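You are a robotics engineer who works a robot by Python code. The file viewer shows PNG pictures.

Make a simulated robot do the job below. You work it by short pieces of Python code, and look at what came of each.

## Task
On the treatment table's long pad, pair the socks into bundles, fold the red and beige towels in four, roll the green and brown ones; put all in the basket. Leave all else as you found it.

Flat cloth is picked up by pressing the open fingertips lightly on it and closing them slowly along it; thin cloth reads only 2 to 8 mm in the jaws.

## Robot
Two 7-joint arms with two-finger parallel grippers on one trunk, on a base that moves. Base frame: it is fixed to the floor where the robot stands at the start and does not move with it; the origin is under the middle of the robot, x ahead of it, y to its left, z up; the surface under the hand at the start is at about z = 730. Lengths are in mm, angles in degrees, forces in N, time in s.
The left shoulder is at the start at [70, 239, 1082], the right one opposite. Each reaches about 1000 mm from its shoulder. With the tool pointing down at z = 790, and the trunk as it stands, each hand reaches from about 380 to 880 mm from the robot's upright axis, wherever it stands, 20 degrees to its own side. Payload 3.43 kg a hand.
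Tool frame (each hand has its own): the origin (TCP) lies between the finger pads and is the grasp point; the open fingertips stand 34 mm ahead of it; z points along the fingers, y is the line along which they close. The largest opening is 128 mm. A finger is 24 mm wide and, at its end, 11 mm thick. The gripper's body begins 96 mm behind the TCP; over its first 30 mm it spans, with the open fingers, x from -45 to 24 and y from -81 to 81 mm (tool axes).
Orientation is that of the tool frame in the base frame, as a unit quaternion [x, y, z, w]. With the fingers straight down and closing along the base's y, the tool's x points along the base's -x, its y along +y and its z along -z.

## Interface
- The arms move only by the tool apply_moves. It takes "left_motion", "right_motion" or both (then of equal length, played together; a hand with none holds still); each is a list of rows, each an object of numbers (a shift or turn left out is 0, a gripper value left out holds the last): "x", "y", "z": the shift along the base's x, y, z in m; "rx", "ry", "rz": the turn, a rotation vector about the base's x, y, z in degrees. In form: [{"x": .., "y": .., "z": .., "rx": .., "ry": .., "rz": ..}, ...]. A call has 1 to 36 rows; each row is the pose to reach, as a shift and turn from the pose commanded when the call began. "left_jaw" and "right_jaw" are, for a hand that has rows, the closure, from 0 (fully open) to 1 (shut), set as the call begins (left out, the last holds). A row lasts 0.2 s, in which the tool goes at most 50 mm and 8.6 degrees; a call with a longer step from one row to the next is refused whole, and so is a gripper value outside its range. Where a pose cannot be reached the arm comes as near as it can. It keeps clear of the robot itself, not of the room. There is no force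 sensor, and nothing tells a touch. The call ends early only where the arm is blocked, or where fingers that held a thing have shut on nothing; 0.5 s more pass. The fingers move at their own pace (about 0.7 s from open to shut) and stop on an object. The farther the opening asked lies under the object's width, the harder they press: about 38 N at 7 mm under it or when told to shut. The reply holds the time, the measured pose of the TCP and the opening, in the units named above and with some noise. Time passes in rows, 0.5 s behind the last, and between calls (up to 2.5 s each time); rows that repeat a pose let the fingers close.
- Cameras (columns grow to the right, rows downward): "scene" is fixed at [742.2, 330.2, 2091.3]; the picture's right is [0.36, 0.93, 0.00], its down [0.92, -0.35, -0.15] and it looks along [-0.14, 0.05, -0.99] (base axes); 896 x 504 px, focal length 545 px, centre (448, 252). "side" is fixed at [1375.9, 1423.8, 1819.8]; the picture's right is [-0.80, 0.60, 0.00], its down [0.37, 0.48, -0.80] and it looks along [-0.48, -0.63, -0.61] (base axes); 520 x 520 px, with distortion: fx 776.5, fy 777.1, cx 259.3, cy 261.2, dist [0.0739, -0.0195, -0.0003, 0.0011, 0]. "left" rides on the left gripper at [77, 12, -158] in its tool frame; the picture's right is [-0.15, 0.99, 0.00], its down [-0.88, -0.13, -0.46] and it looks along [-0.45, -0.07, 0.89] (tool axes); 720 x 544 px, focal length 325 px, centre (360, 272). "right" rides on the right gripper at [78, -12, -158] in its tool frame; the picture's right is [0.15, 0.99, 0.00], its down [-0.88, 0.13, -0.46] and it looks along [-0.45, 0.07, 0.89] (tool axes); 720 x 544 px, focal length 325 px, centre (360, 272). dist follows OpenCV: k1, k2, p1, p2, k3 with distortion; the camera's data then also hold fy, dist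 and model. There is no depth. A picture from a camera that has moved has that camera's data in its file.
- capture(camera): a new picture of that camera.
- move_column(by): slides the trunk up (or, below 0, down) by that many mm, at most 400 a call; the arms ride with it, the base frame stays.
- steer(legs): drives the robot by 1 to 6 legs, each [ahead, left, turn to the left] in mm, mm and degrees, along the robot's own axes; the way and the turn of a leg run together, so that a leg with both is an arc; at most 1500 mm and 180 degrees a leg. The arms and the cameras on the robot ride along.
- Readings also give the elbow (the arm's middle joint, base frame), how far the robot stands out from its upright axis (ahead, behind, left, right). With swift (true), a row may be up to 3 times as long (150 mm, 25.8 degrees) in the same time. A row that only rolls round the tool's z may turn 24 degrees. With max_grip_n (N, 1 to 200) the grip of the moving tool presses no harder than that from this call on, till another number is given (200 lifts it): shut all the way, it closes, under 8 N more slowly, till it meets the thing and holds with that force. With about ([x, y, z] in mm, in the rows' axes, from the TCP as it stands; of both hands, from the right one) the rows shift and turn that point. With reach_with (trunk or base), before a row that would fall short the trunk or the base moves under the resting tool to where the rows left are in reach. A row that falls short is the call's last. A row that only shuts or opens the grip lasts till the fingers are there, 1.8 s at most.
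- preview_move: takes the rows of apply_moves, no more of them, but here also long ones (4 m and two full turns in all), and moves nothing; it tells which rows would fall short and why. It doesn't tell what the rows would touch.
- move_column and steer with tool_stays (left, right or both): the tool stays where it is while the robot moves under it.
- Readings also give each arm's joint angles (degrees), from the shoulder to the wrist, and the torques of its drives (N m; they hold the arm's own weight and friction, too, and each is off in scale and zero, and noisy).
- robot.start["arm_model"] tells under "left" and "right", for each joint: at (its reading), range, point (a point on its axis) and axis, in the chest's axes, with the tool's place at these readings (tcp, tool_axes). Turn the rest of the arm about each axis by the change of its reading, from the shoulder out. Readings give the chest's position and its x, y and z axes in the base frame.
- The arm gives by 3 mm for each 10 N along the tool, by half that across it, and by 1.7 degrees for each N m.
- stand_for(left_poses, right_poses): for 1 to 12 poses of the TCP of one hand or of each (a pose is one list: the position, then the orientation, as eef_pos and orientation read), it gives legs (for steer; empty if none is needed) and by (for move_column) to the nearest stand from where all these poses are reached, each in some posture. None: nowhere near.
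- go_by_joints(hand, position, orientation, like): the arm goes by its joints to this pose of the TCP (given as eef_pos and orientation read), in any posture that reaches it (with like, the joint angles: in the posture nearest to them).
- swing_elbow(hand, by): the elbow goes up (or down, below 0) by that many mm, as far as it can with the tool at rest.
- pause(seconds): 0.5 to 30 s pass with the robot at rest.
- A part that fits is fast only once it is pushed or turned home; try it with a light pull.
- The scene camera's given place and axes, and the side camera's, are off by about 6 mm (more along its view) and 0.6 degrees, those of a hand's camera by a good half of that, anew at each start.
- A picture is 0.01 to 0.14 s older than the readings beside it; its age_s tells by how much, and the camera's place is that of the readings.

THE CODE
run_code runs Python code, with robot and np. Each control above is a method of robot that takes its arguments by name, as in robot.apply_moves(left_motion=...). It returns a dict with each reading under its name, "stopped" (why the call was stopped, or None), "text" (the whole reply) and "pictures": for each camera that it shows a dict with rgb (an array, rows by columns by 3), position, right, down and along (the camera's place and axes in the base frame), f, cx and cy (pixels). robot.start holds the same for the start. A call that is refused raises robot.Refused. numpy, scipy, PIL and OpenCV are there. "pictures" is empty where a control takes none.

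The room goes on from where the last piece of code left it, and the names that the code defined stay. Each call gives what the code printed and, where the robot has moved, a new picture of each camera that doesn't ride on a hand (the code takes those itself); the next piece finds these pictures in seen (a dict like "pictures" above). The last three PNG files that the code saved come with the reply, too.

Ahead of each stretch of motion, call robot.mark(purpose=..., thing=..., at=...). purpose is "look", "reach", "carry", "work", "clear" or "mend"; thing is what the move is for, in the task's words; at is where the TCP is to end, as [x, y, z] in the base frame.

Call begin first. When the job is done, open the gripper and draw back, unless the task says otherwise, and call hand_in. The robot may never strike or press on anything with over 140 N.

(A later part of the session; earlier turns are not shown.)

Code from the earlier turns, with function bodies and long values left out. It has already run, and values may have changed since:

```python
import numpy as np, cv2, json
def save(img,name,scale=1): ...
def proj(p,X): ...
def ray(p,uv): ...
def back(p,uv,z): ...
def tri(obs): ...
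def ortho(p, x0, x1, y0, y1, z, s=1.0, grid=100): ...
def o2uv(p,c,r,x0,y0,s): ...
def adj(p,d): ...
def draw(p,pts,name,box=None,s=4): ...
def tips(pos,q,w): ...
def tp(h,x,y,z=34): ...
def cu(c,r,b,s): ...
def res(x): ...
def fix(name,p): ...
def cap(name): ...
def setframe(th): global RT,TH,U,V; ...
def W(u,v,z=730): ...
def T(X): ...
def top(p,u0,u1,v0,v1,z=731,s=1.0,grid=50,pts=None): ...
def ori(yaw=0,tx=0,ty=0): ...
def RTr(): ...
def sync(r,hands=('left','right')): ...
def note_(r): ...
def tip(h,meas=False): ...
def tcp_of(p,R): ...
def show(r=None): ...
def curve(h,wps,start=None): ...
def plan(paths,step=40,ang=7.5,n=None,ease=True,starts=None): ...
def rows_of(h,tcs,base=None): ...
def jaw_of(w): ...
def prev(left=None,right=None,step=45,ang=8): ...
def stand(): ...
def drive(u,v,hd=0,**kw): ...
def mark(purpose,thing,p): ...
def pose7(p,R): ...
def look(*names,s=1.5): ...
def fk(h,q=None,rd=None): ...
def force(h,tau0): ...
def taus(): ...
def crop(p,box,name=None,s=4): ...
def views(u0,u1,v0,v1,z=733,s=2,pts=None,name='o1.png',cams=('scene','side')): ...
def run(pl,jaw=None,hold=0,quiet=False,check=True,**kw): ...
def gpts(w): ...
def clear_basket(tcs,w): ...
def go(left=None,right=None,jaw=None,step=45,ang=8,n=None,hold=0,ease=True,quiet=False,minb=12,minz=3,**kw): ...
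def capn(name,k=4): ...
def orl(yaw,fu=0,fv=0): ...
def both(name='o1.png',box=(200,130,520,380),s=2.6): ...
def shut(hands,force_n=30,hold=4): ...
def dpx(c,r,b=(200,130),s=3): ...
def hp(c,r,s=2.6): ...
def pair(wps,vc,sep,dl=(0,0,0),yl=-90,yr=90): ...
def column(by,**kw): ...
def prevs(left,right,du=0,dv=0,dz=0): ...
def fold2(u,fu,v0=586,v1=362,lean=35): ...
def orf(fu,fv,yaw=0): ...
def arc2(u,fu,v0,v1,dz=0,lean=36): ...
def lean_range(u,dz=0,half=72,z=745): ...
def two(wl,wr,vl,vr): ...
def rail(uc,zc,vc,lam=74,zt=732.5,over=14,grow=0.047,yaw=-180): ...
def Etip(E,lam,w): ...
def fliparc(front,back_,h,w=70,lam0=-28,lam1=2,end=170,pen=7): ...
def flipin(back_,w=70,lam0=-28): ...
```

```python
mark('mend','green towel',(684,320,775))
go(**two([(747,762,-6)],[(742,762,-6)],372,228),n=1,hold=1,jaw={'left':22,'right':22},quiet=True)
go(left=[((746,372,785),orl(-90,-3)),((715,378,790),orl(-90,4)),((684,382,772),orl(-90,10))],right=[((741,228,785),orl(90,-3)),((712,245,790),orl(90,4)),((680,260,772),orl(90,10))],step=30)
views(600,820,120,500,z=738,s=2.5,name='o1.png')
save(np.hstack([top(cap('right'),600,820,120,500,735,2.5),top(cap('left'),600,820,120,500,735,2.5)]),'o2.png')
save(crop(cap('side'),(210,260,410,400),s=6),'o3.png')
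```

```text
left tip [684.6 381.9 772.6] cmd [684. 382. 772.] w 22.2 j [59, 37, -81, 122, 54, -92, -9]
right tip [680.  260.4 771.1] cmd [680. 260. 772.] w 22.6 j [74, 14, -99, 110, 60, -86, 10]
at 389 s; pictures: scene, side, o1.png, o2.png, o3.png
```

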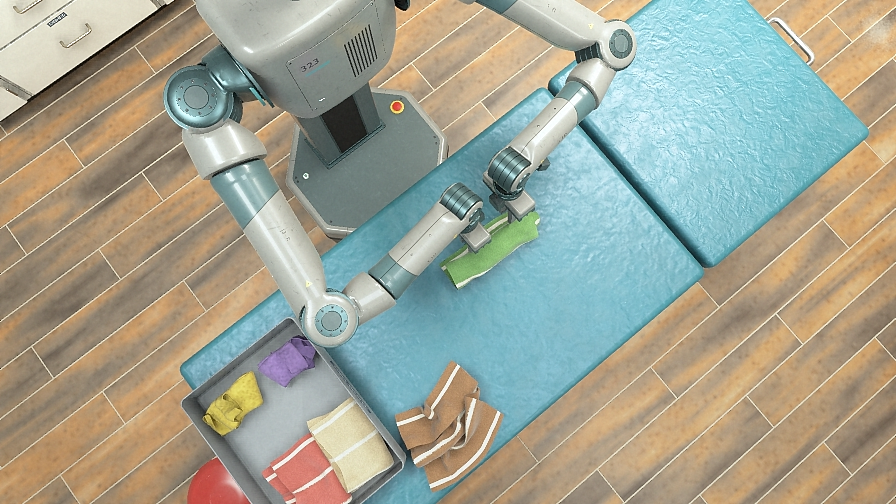

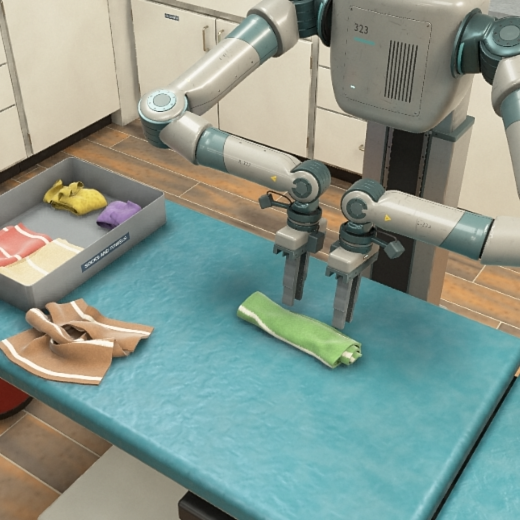

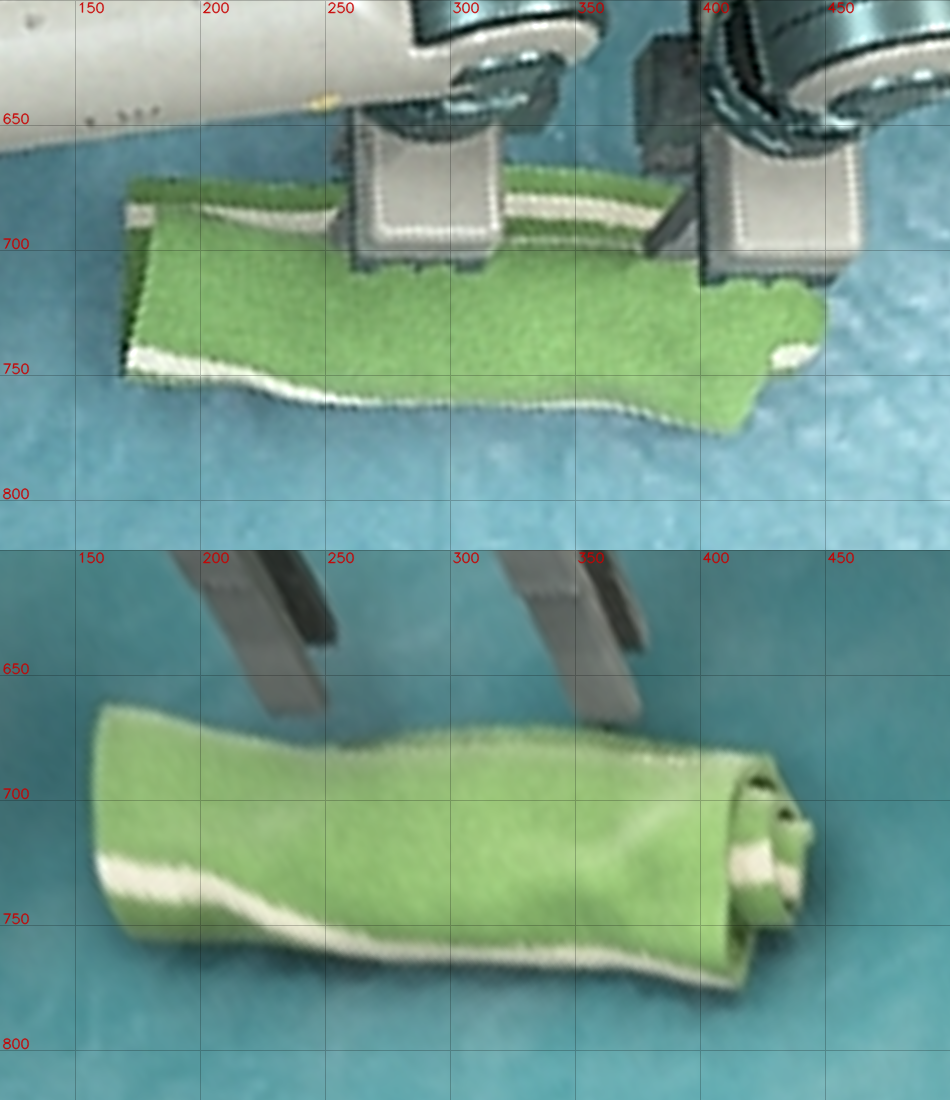

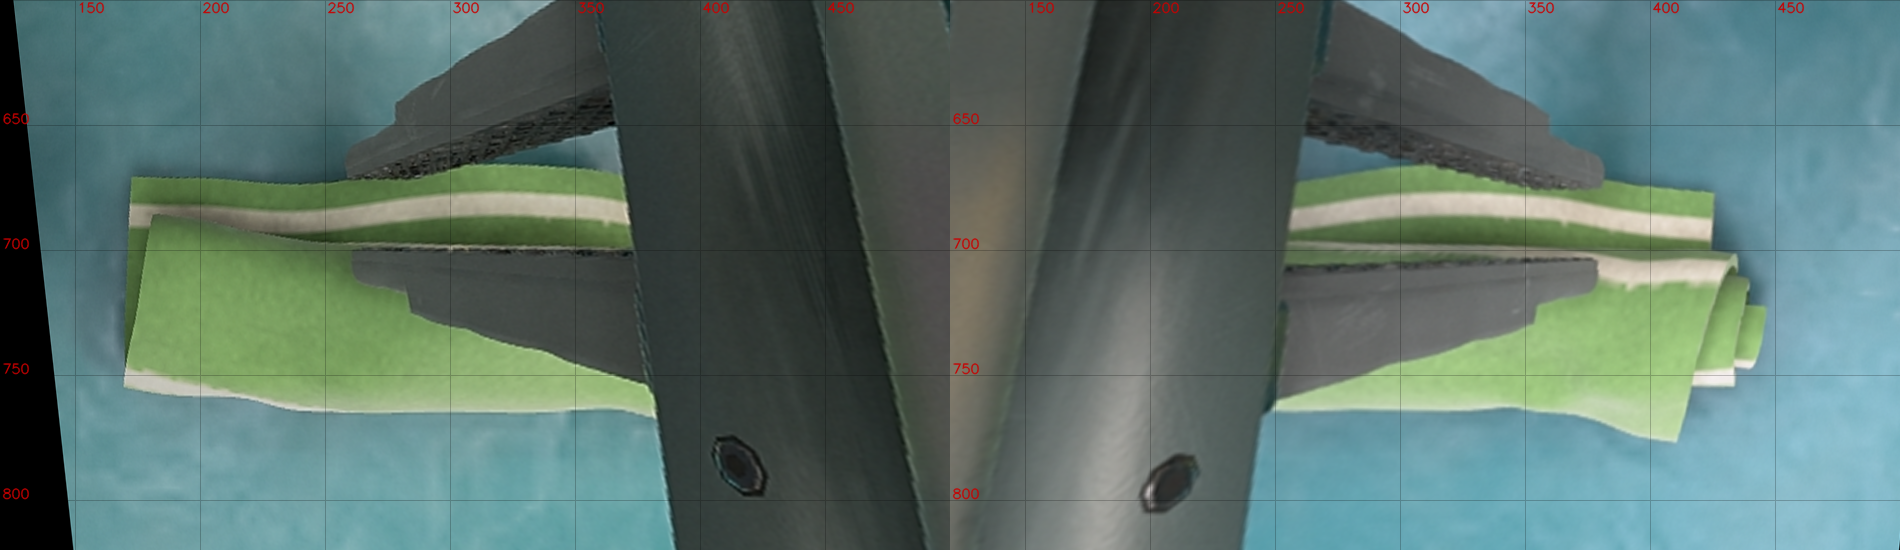

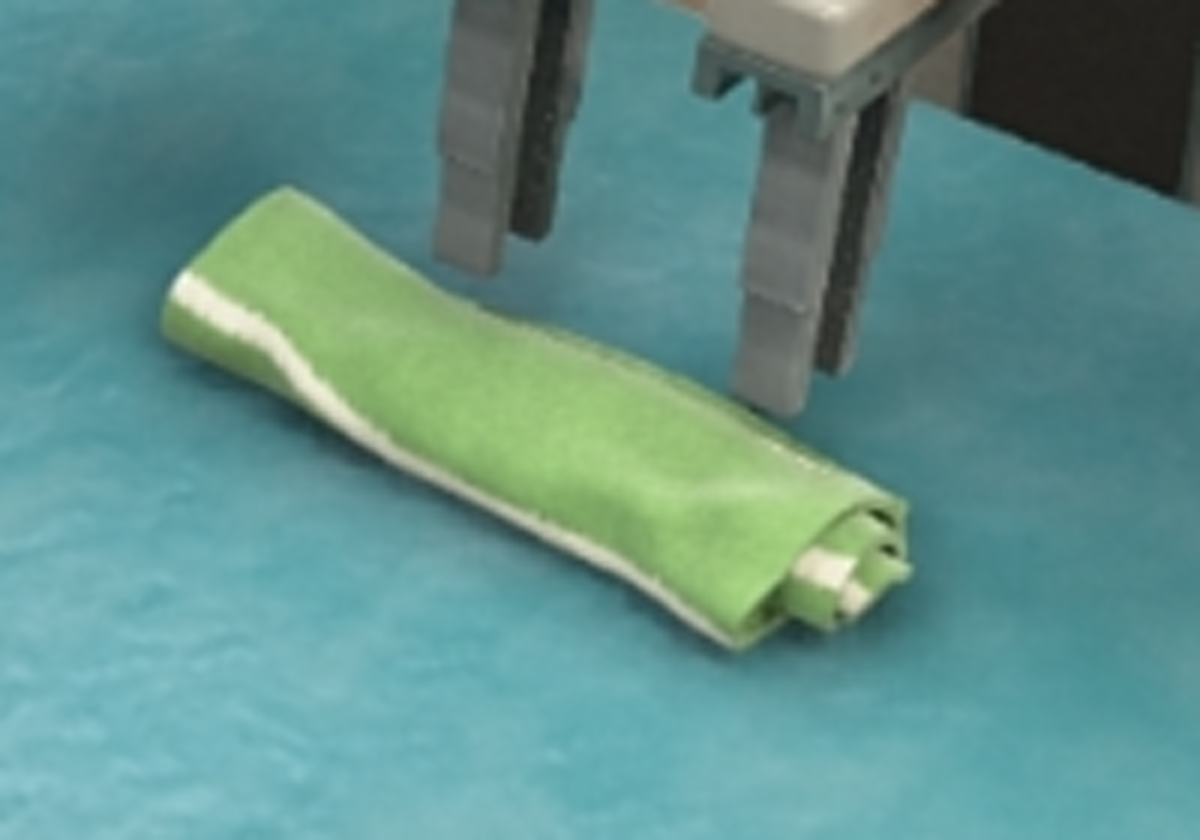

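```python
mark('mend','green towel',(688,312,733))
go(**two([(682,760,10),(686,745,10),(690,732.3,10)],[(680,760,10),(684,745,10),(688,732.3,10)],376,248),n=5,jaw={'left':0,'right':0},max_grip_n=30)
both('o1.png',box=(140,70,580,340),s=2.1)
go(**two([(690,733.6,10)],[(688,733.6,10)],376,248),n=1,hold=2,jaw={'left':32,'right':31})
both('o2.png',box=(140,70,580,340),s=2.1)
views(600,820,120,500,z=742,s=2.5,name='o3.png')
```

```text
left tip [689.8 375.9 734.4] cmd [690.  376.  732.3] w 0.0 j [57, 36, -83, 117, 51, -89, -11]
right tip [687.2 248.7 734.2] cmd [688.  248.  732.3] w 0.0 j [71, 15, -101, 107, 57, -82, 7]
left tip [691.3 375.5 736.5] cmd [690.  376.  733.6] w 31.6 j [57, 36, -82, 117, 51, -89, -11]
right tip [689.4 248.8 736.3] cmd [688.  248.  733.6] w 30.4 j [71, 16, -101, 107, 57, -82, 6]
at 391 s; pictures: scene, side, o1.png, o2.png, o3.png
```

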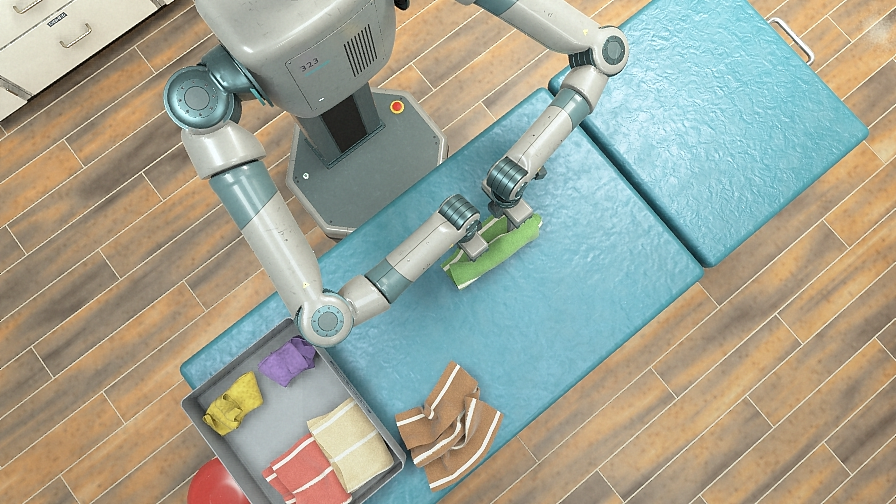

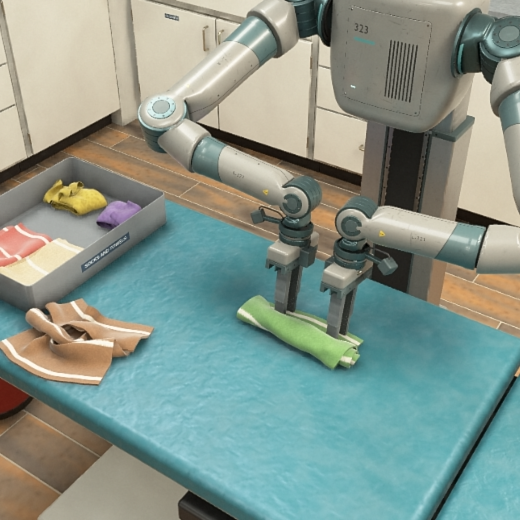

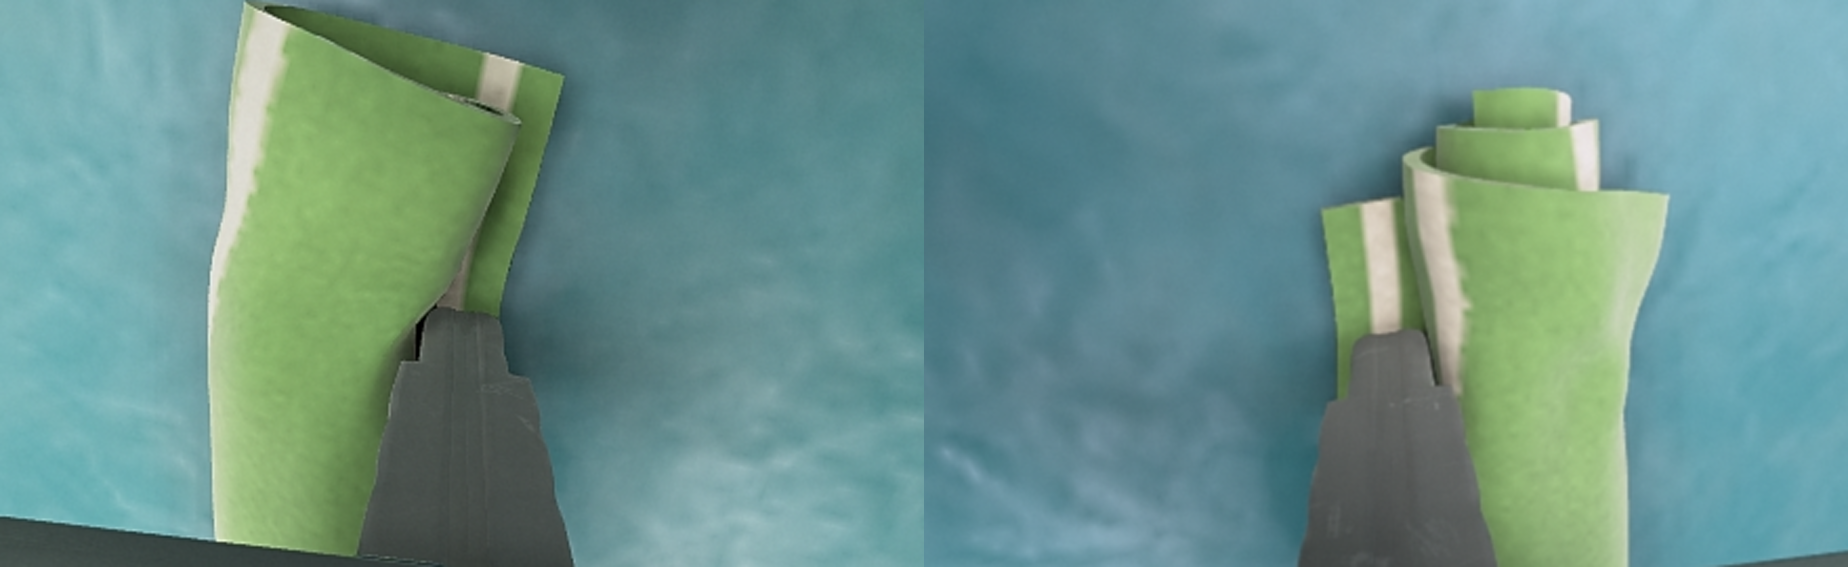

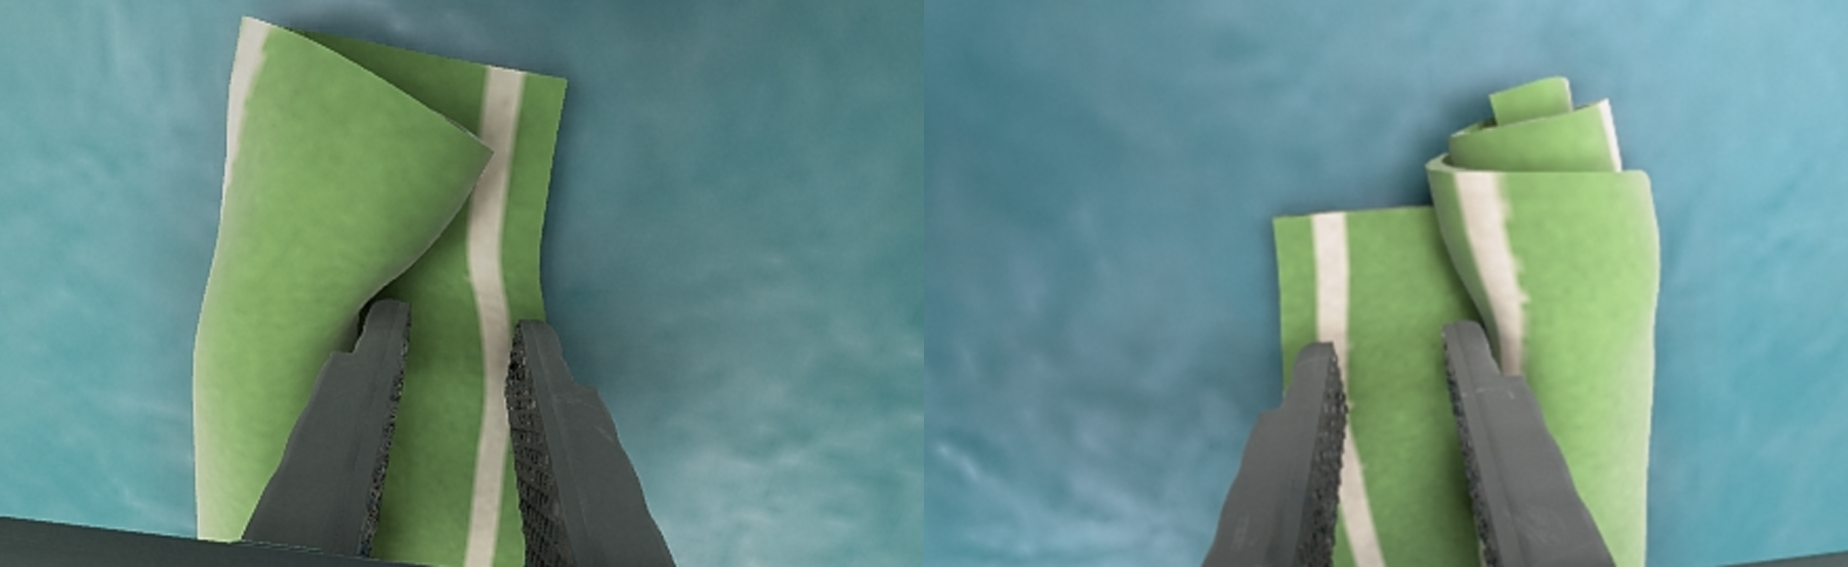

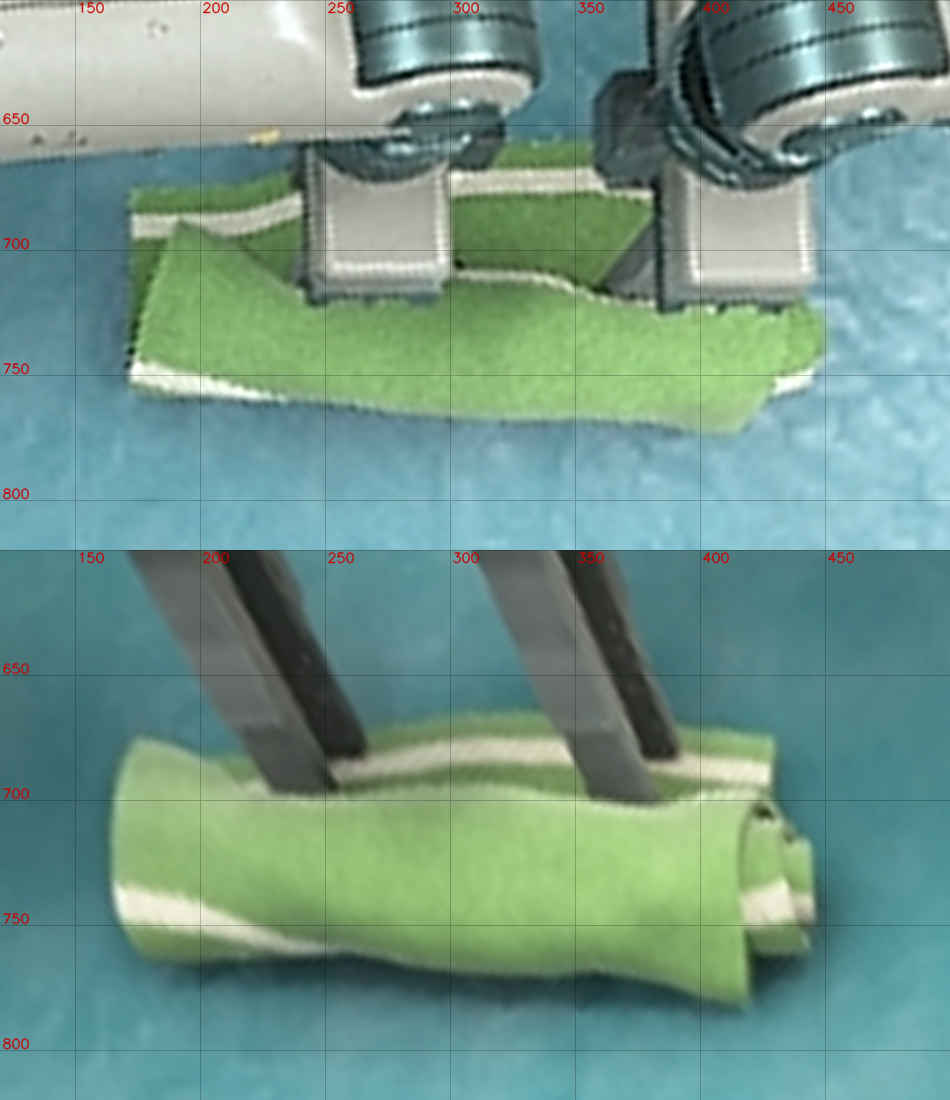

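```python
mark('reach','green towel',(754,300,738))
go(left=[((686,376,754),orl(-90,9)),((696,374,788),orl(-90,2)),((742,369,792),orl(-90,-14)),((759,368,770),orl(-90,-18)),((757,368,738.5),orl(-90,-18))],
   right=[((684,248,754),orl(90,9)),((692,244,788),orl(90,2)),((735,234,792),orl(90,-14)),((752,232,770),orl(90,-18)),((750,232,738.5),orl(90,-18))],jaw={'left':36,'right':35},step=30)
both('o1.png',box=(140,70,580,340),s=2.1)
mark('work','green towel',(684,300,754))
shut(['left','right'],force_n=20)
both('o2.png',box=(140,70,580,340),s=2.1)
views(600,820,120,500,z=742,s=2.5,name='o3.png')
```

```text
left tip [757.2 367.9 741.3] cmd [757.  368.  738.5] w 35.9 j [64, 23, -78, 77, 80, -97, -37]
right tip [750.3 232.8 740.7] cmd [750.  232.  738.5] w 35.9 j [72, 10, -92, 70, 90, -88, -30]
left tip [757.5 366.9 741.4] cmd [757.  368.  738.5] w 5.9 j [64, 23, -78, 77, 81, -96, -38]
right tip [750.  233.3 742.8] cmd [750.  232.  738.5] w 13.7 j [72, 10, -92, 70, 91, -88, -30]
at 397 s; pictures: scene, side, o1.png, o2.png, o3.png
```

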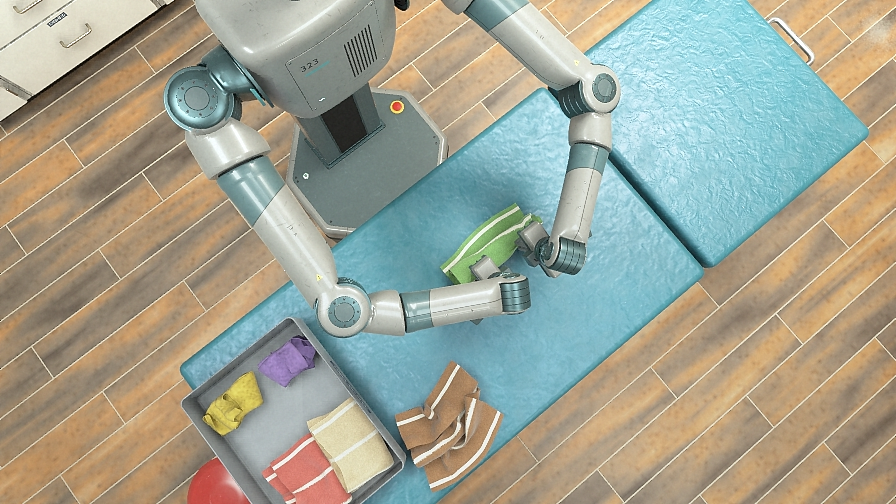

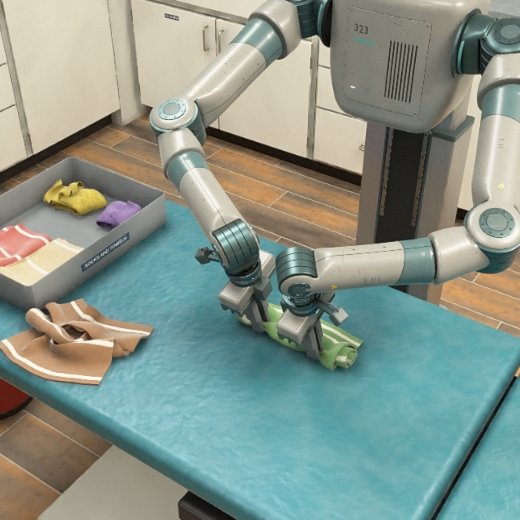

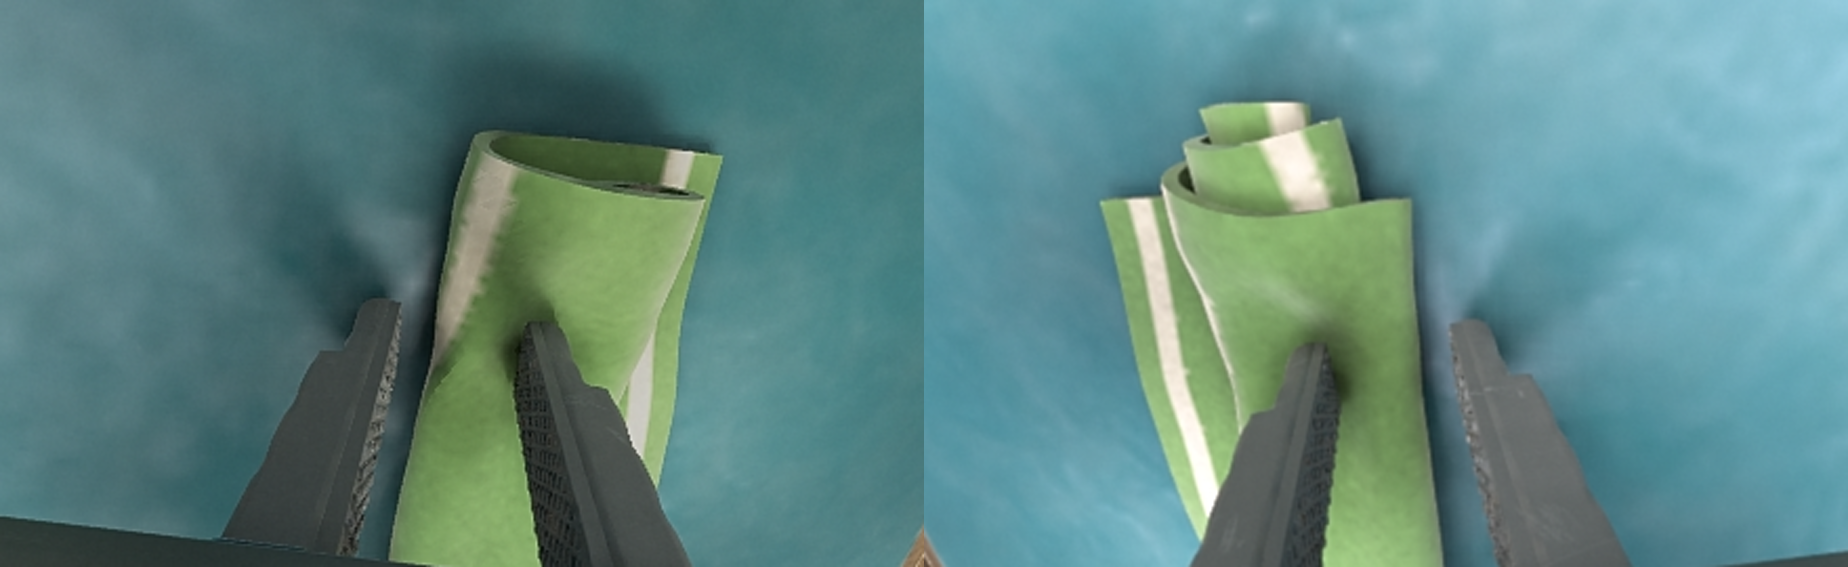

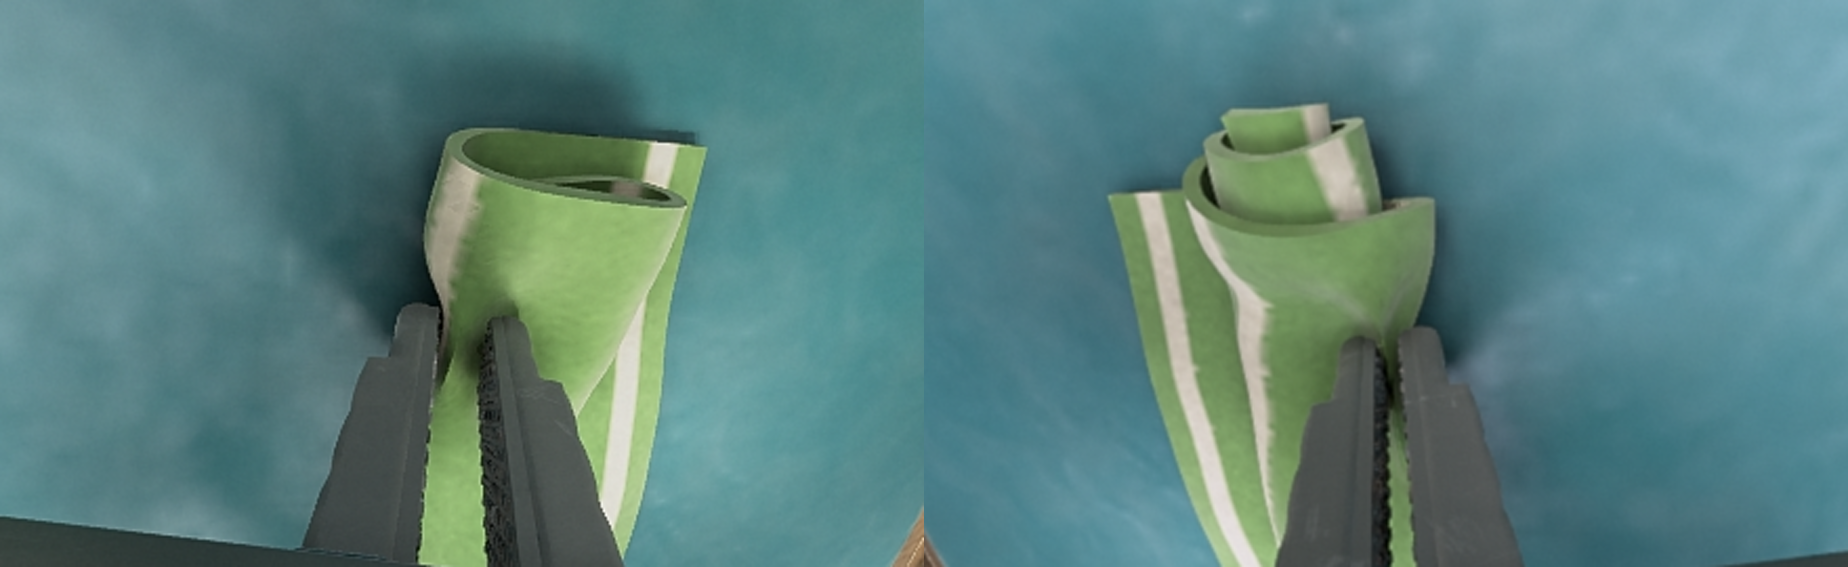

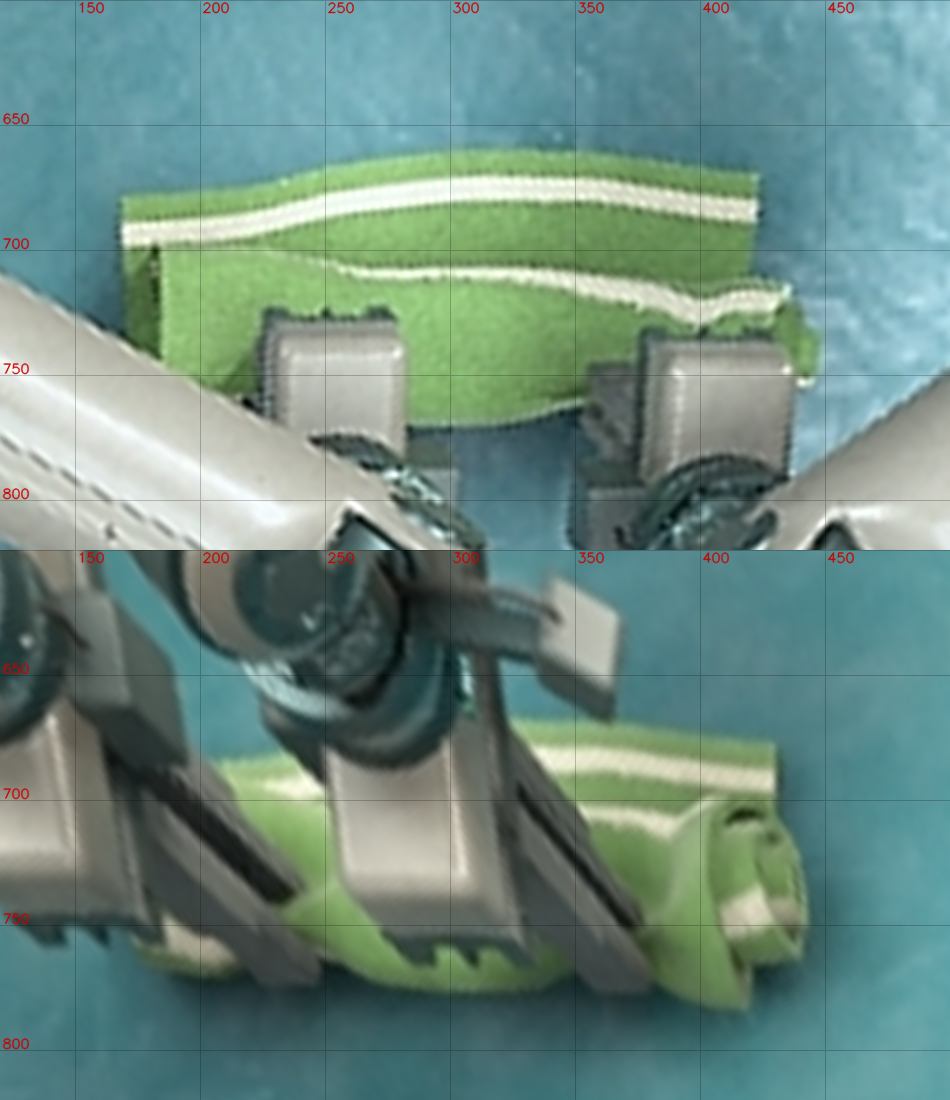

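```python
wl=[(765,746,-16),(773,752,-9),(770,764,2),(753,776,16),(727,778,31),(699,770,43),(677,754,48)]
wr=[(758,747,-16),(766,753,-9),(763,765,2),(746,778,16),(721,781,31),(695,772,43),(674,755,48)]
go(**two(wl,wr,368,232),step=25,ang=8)
both('o2.png',box=(200,80,540,330),s=2.7)
views(600,820,120,500,z=745,s=2.5,name='o1.png')
save(crop(cap('side'),(210,260,410,400),s=6),'o3.png')
```

```text
left tip [677.3 367.7 754.9] cmd [677. 368. 754.] w 4.7 j [47, 36, -98, 133, -6, -97, 6]
right tip [673.9 232.7 754.7] cmd [674. 232. 755.] w 9.0 j [66, 11, -119, 124, 11, -106, 32]
at 402 s; pictures: scene, side, o2.png, o1.png, o3.png
```

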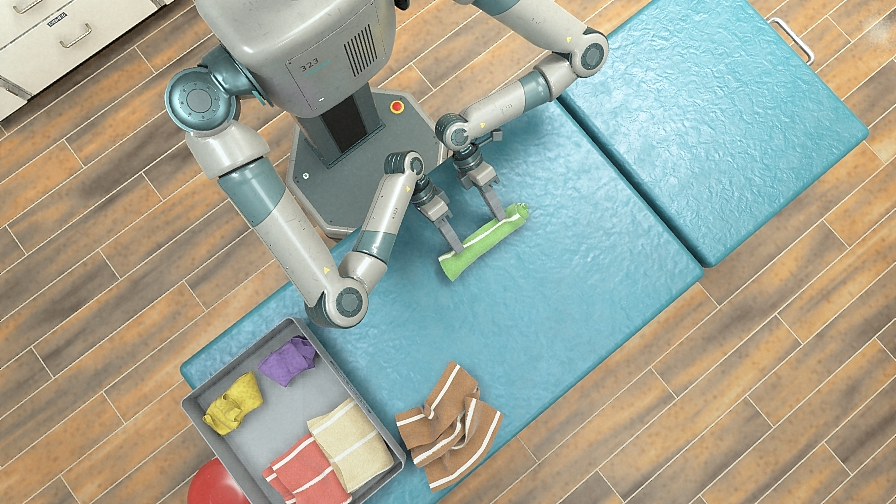

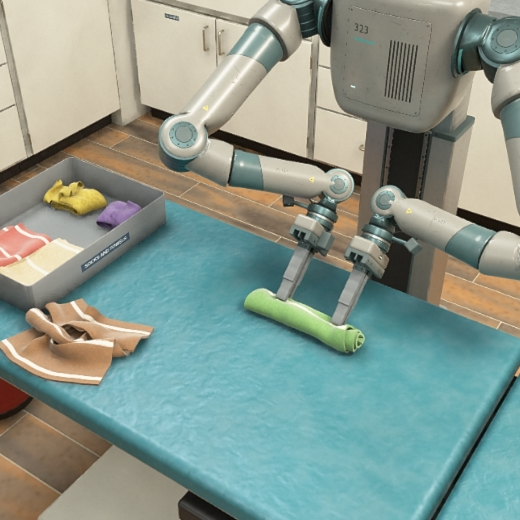

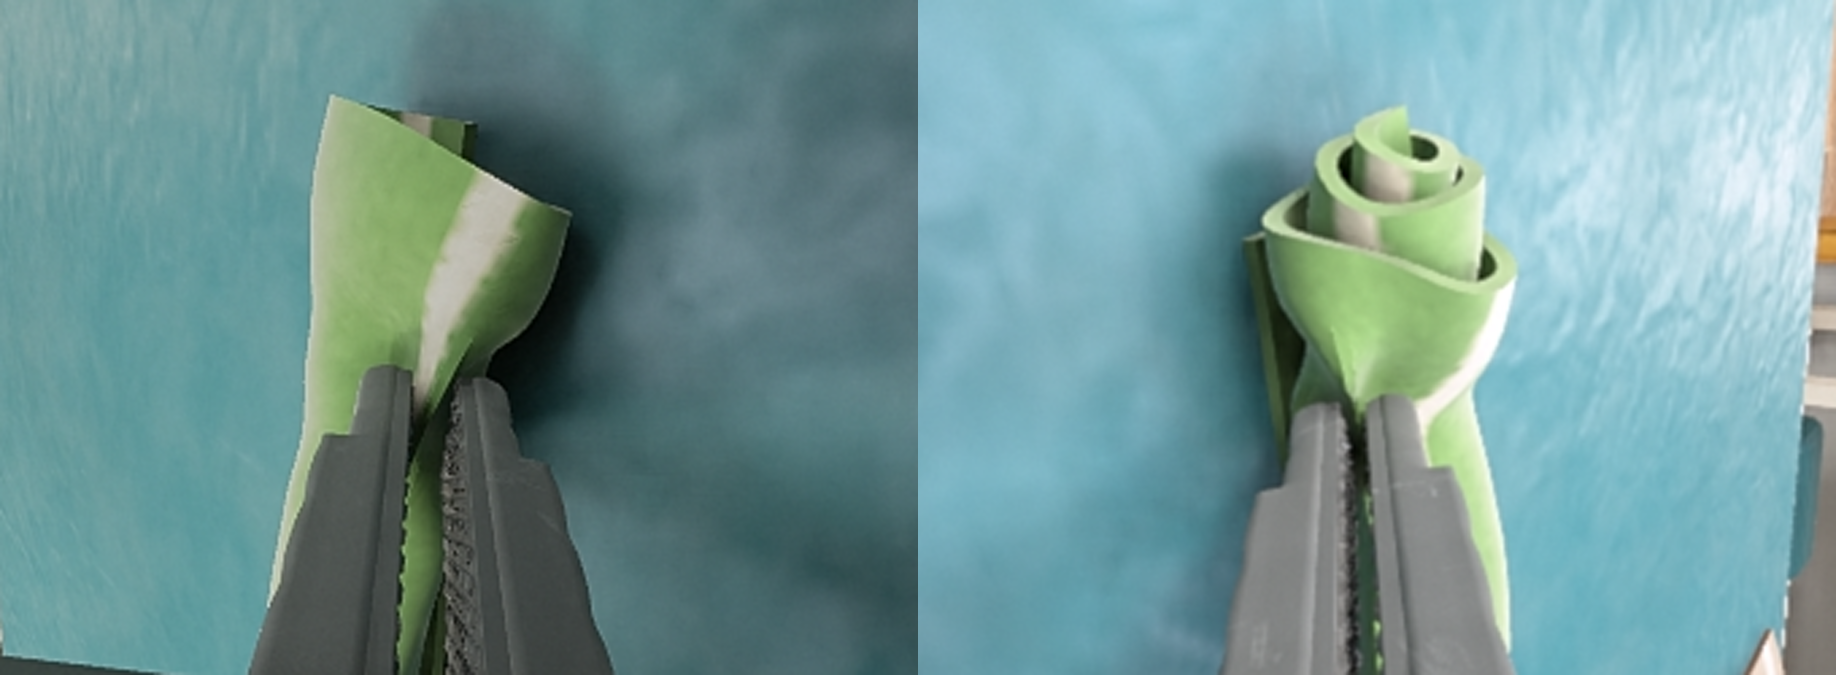

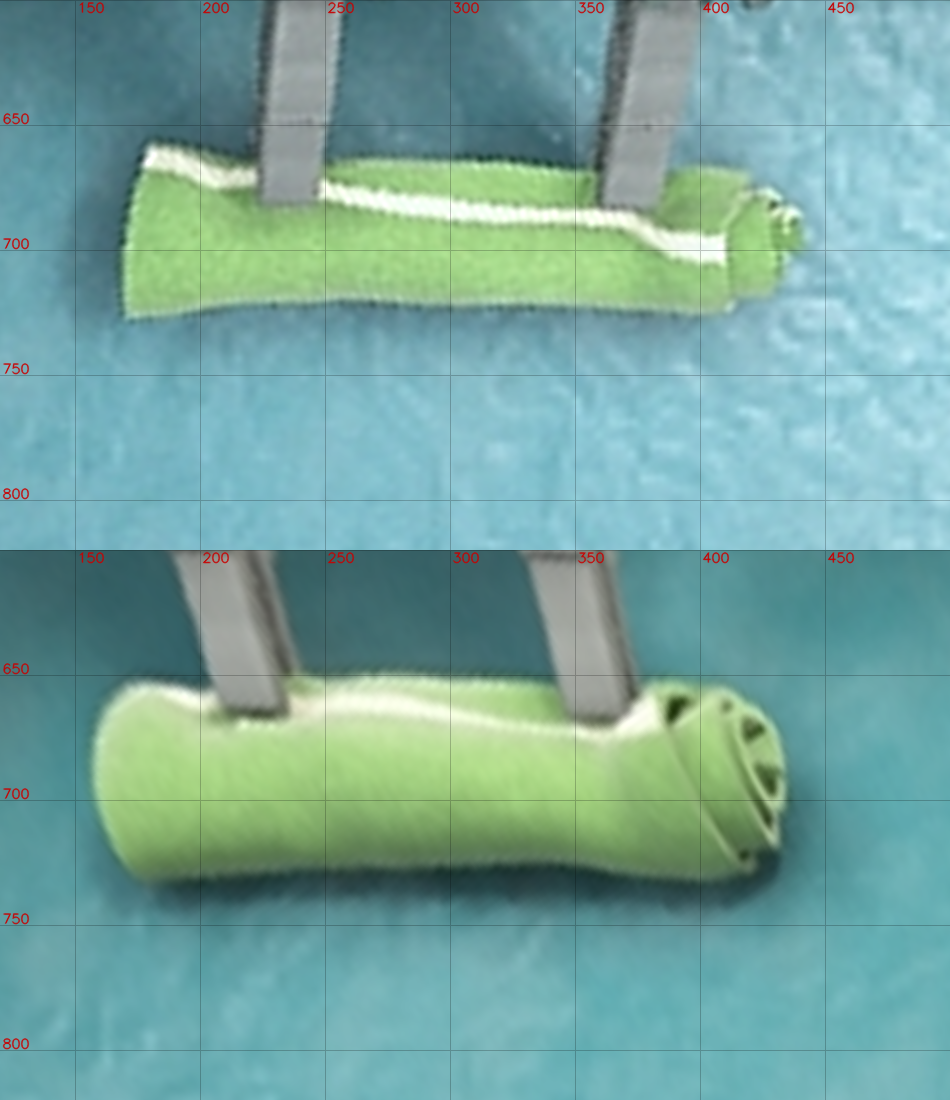

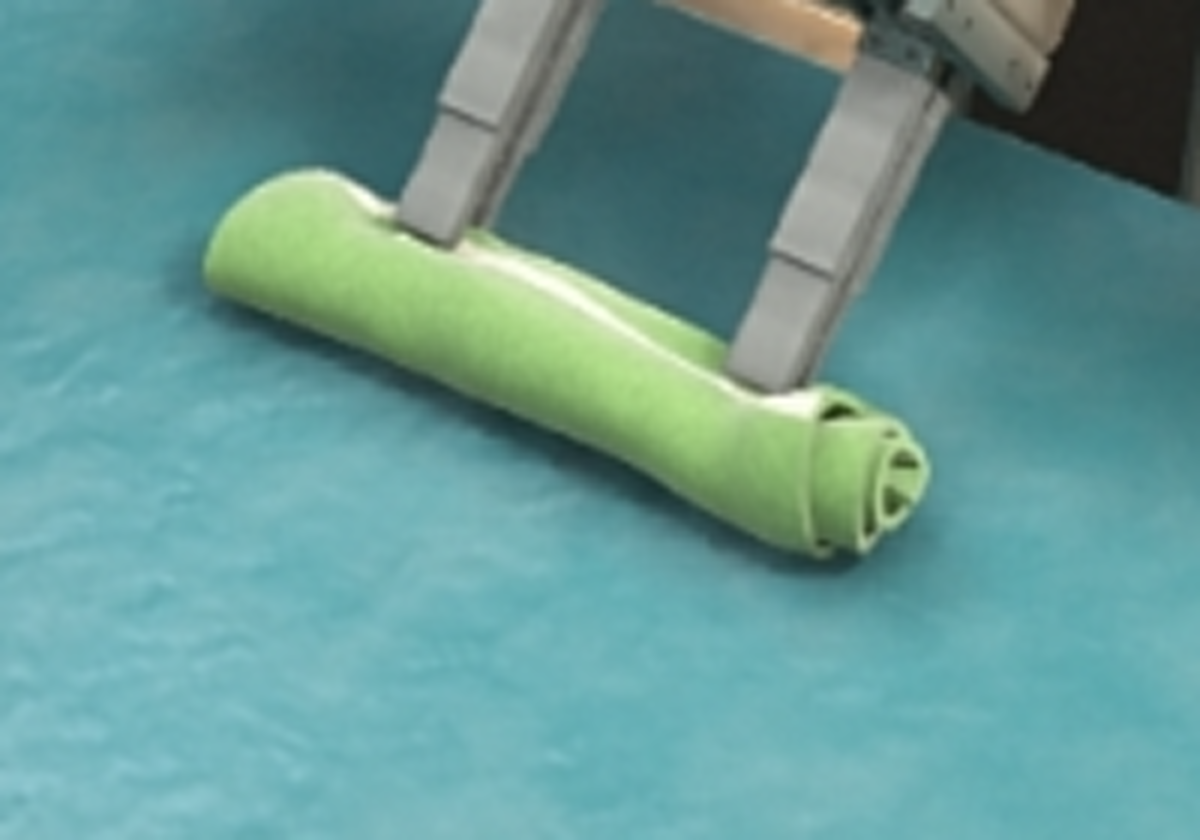

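```python
mark('clear','green towel',(640,300,760))
go(**two([(674,754,47)],[(672,754,47)],368,232),n=1,quiet=True)
go(**two([(673,755,46)],[(671,755,46)],368,232),n=1,hold=1,jaw={'left':30,'right':34},quiet=True)
go(**two([(658,755,44),(642,758,38)],[(655,756,44),(638,759,38)],368,232),step=14)
both('o2.png',box=(160,60,560,340),s=2.3)
views(600,820,120,500,z=748,s=2.5,name='o1.png')
save(crop(cap('side'),(210,260,410,400),s=6),'o3.png')
```

```text
left tip [642.1 368.5 758.4] cmd [642. 368. 758.] w 29.6 j [48, 36, -95, 138, 7, -101, 5]
right tip [638.2 232.1 758. ] cmd [638. 232. 759.] w 33.9 j [66, 12, -114, 128, 22, -105, 30]
at 405 s; pictures: scene, side, o2.png, o1.png, o3.png
```

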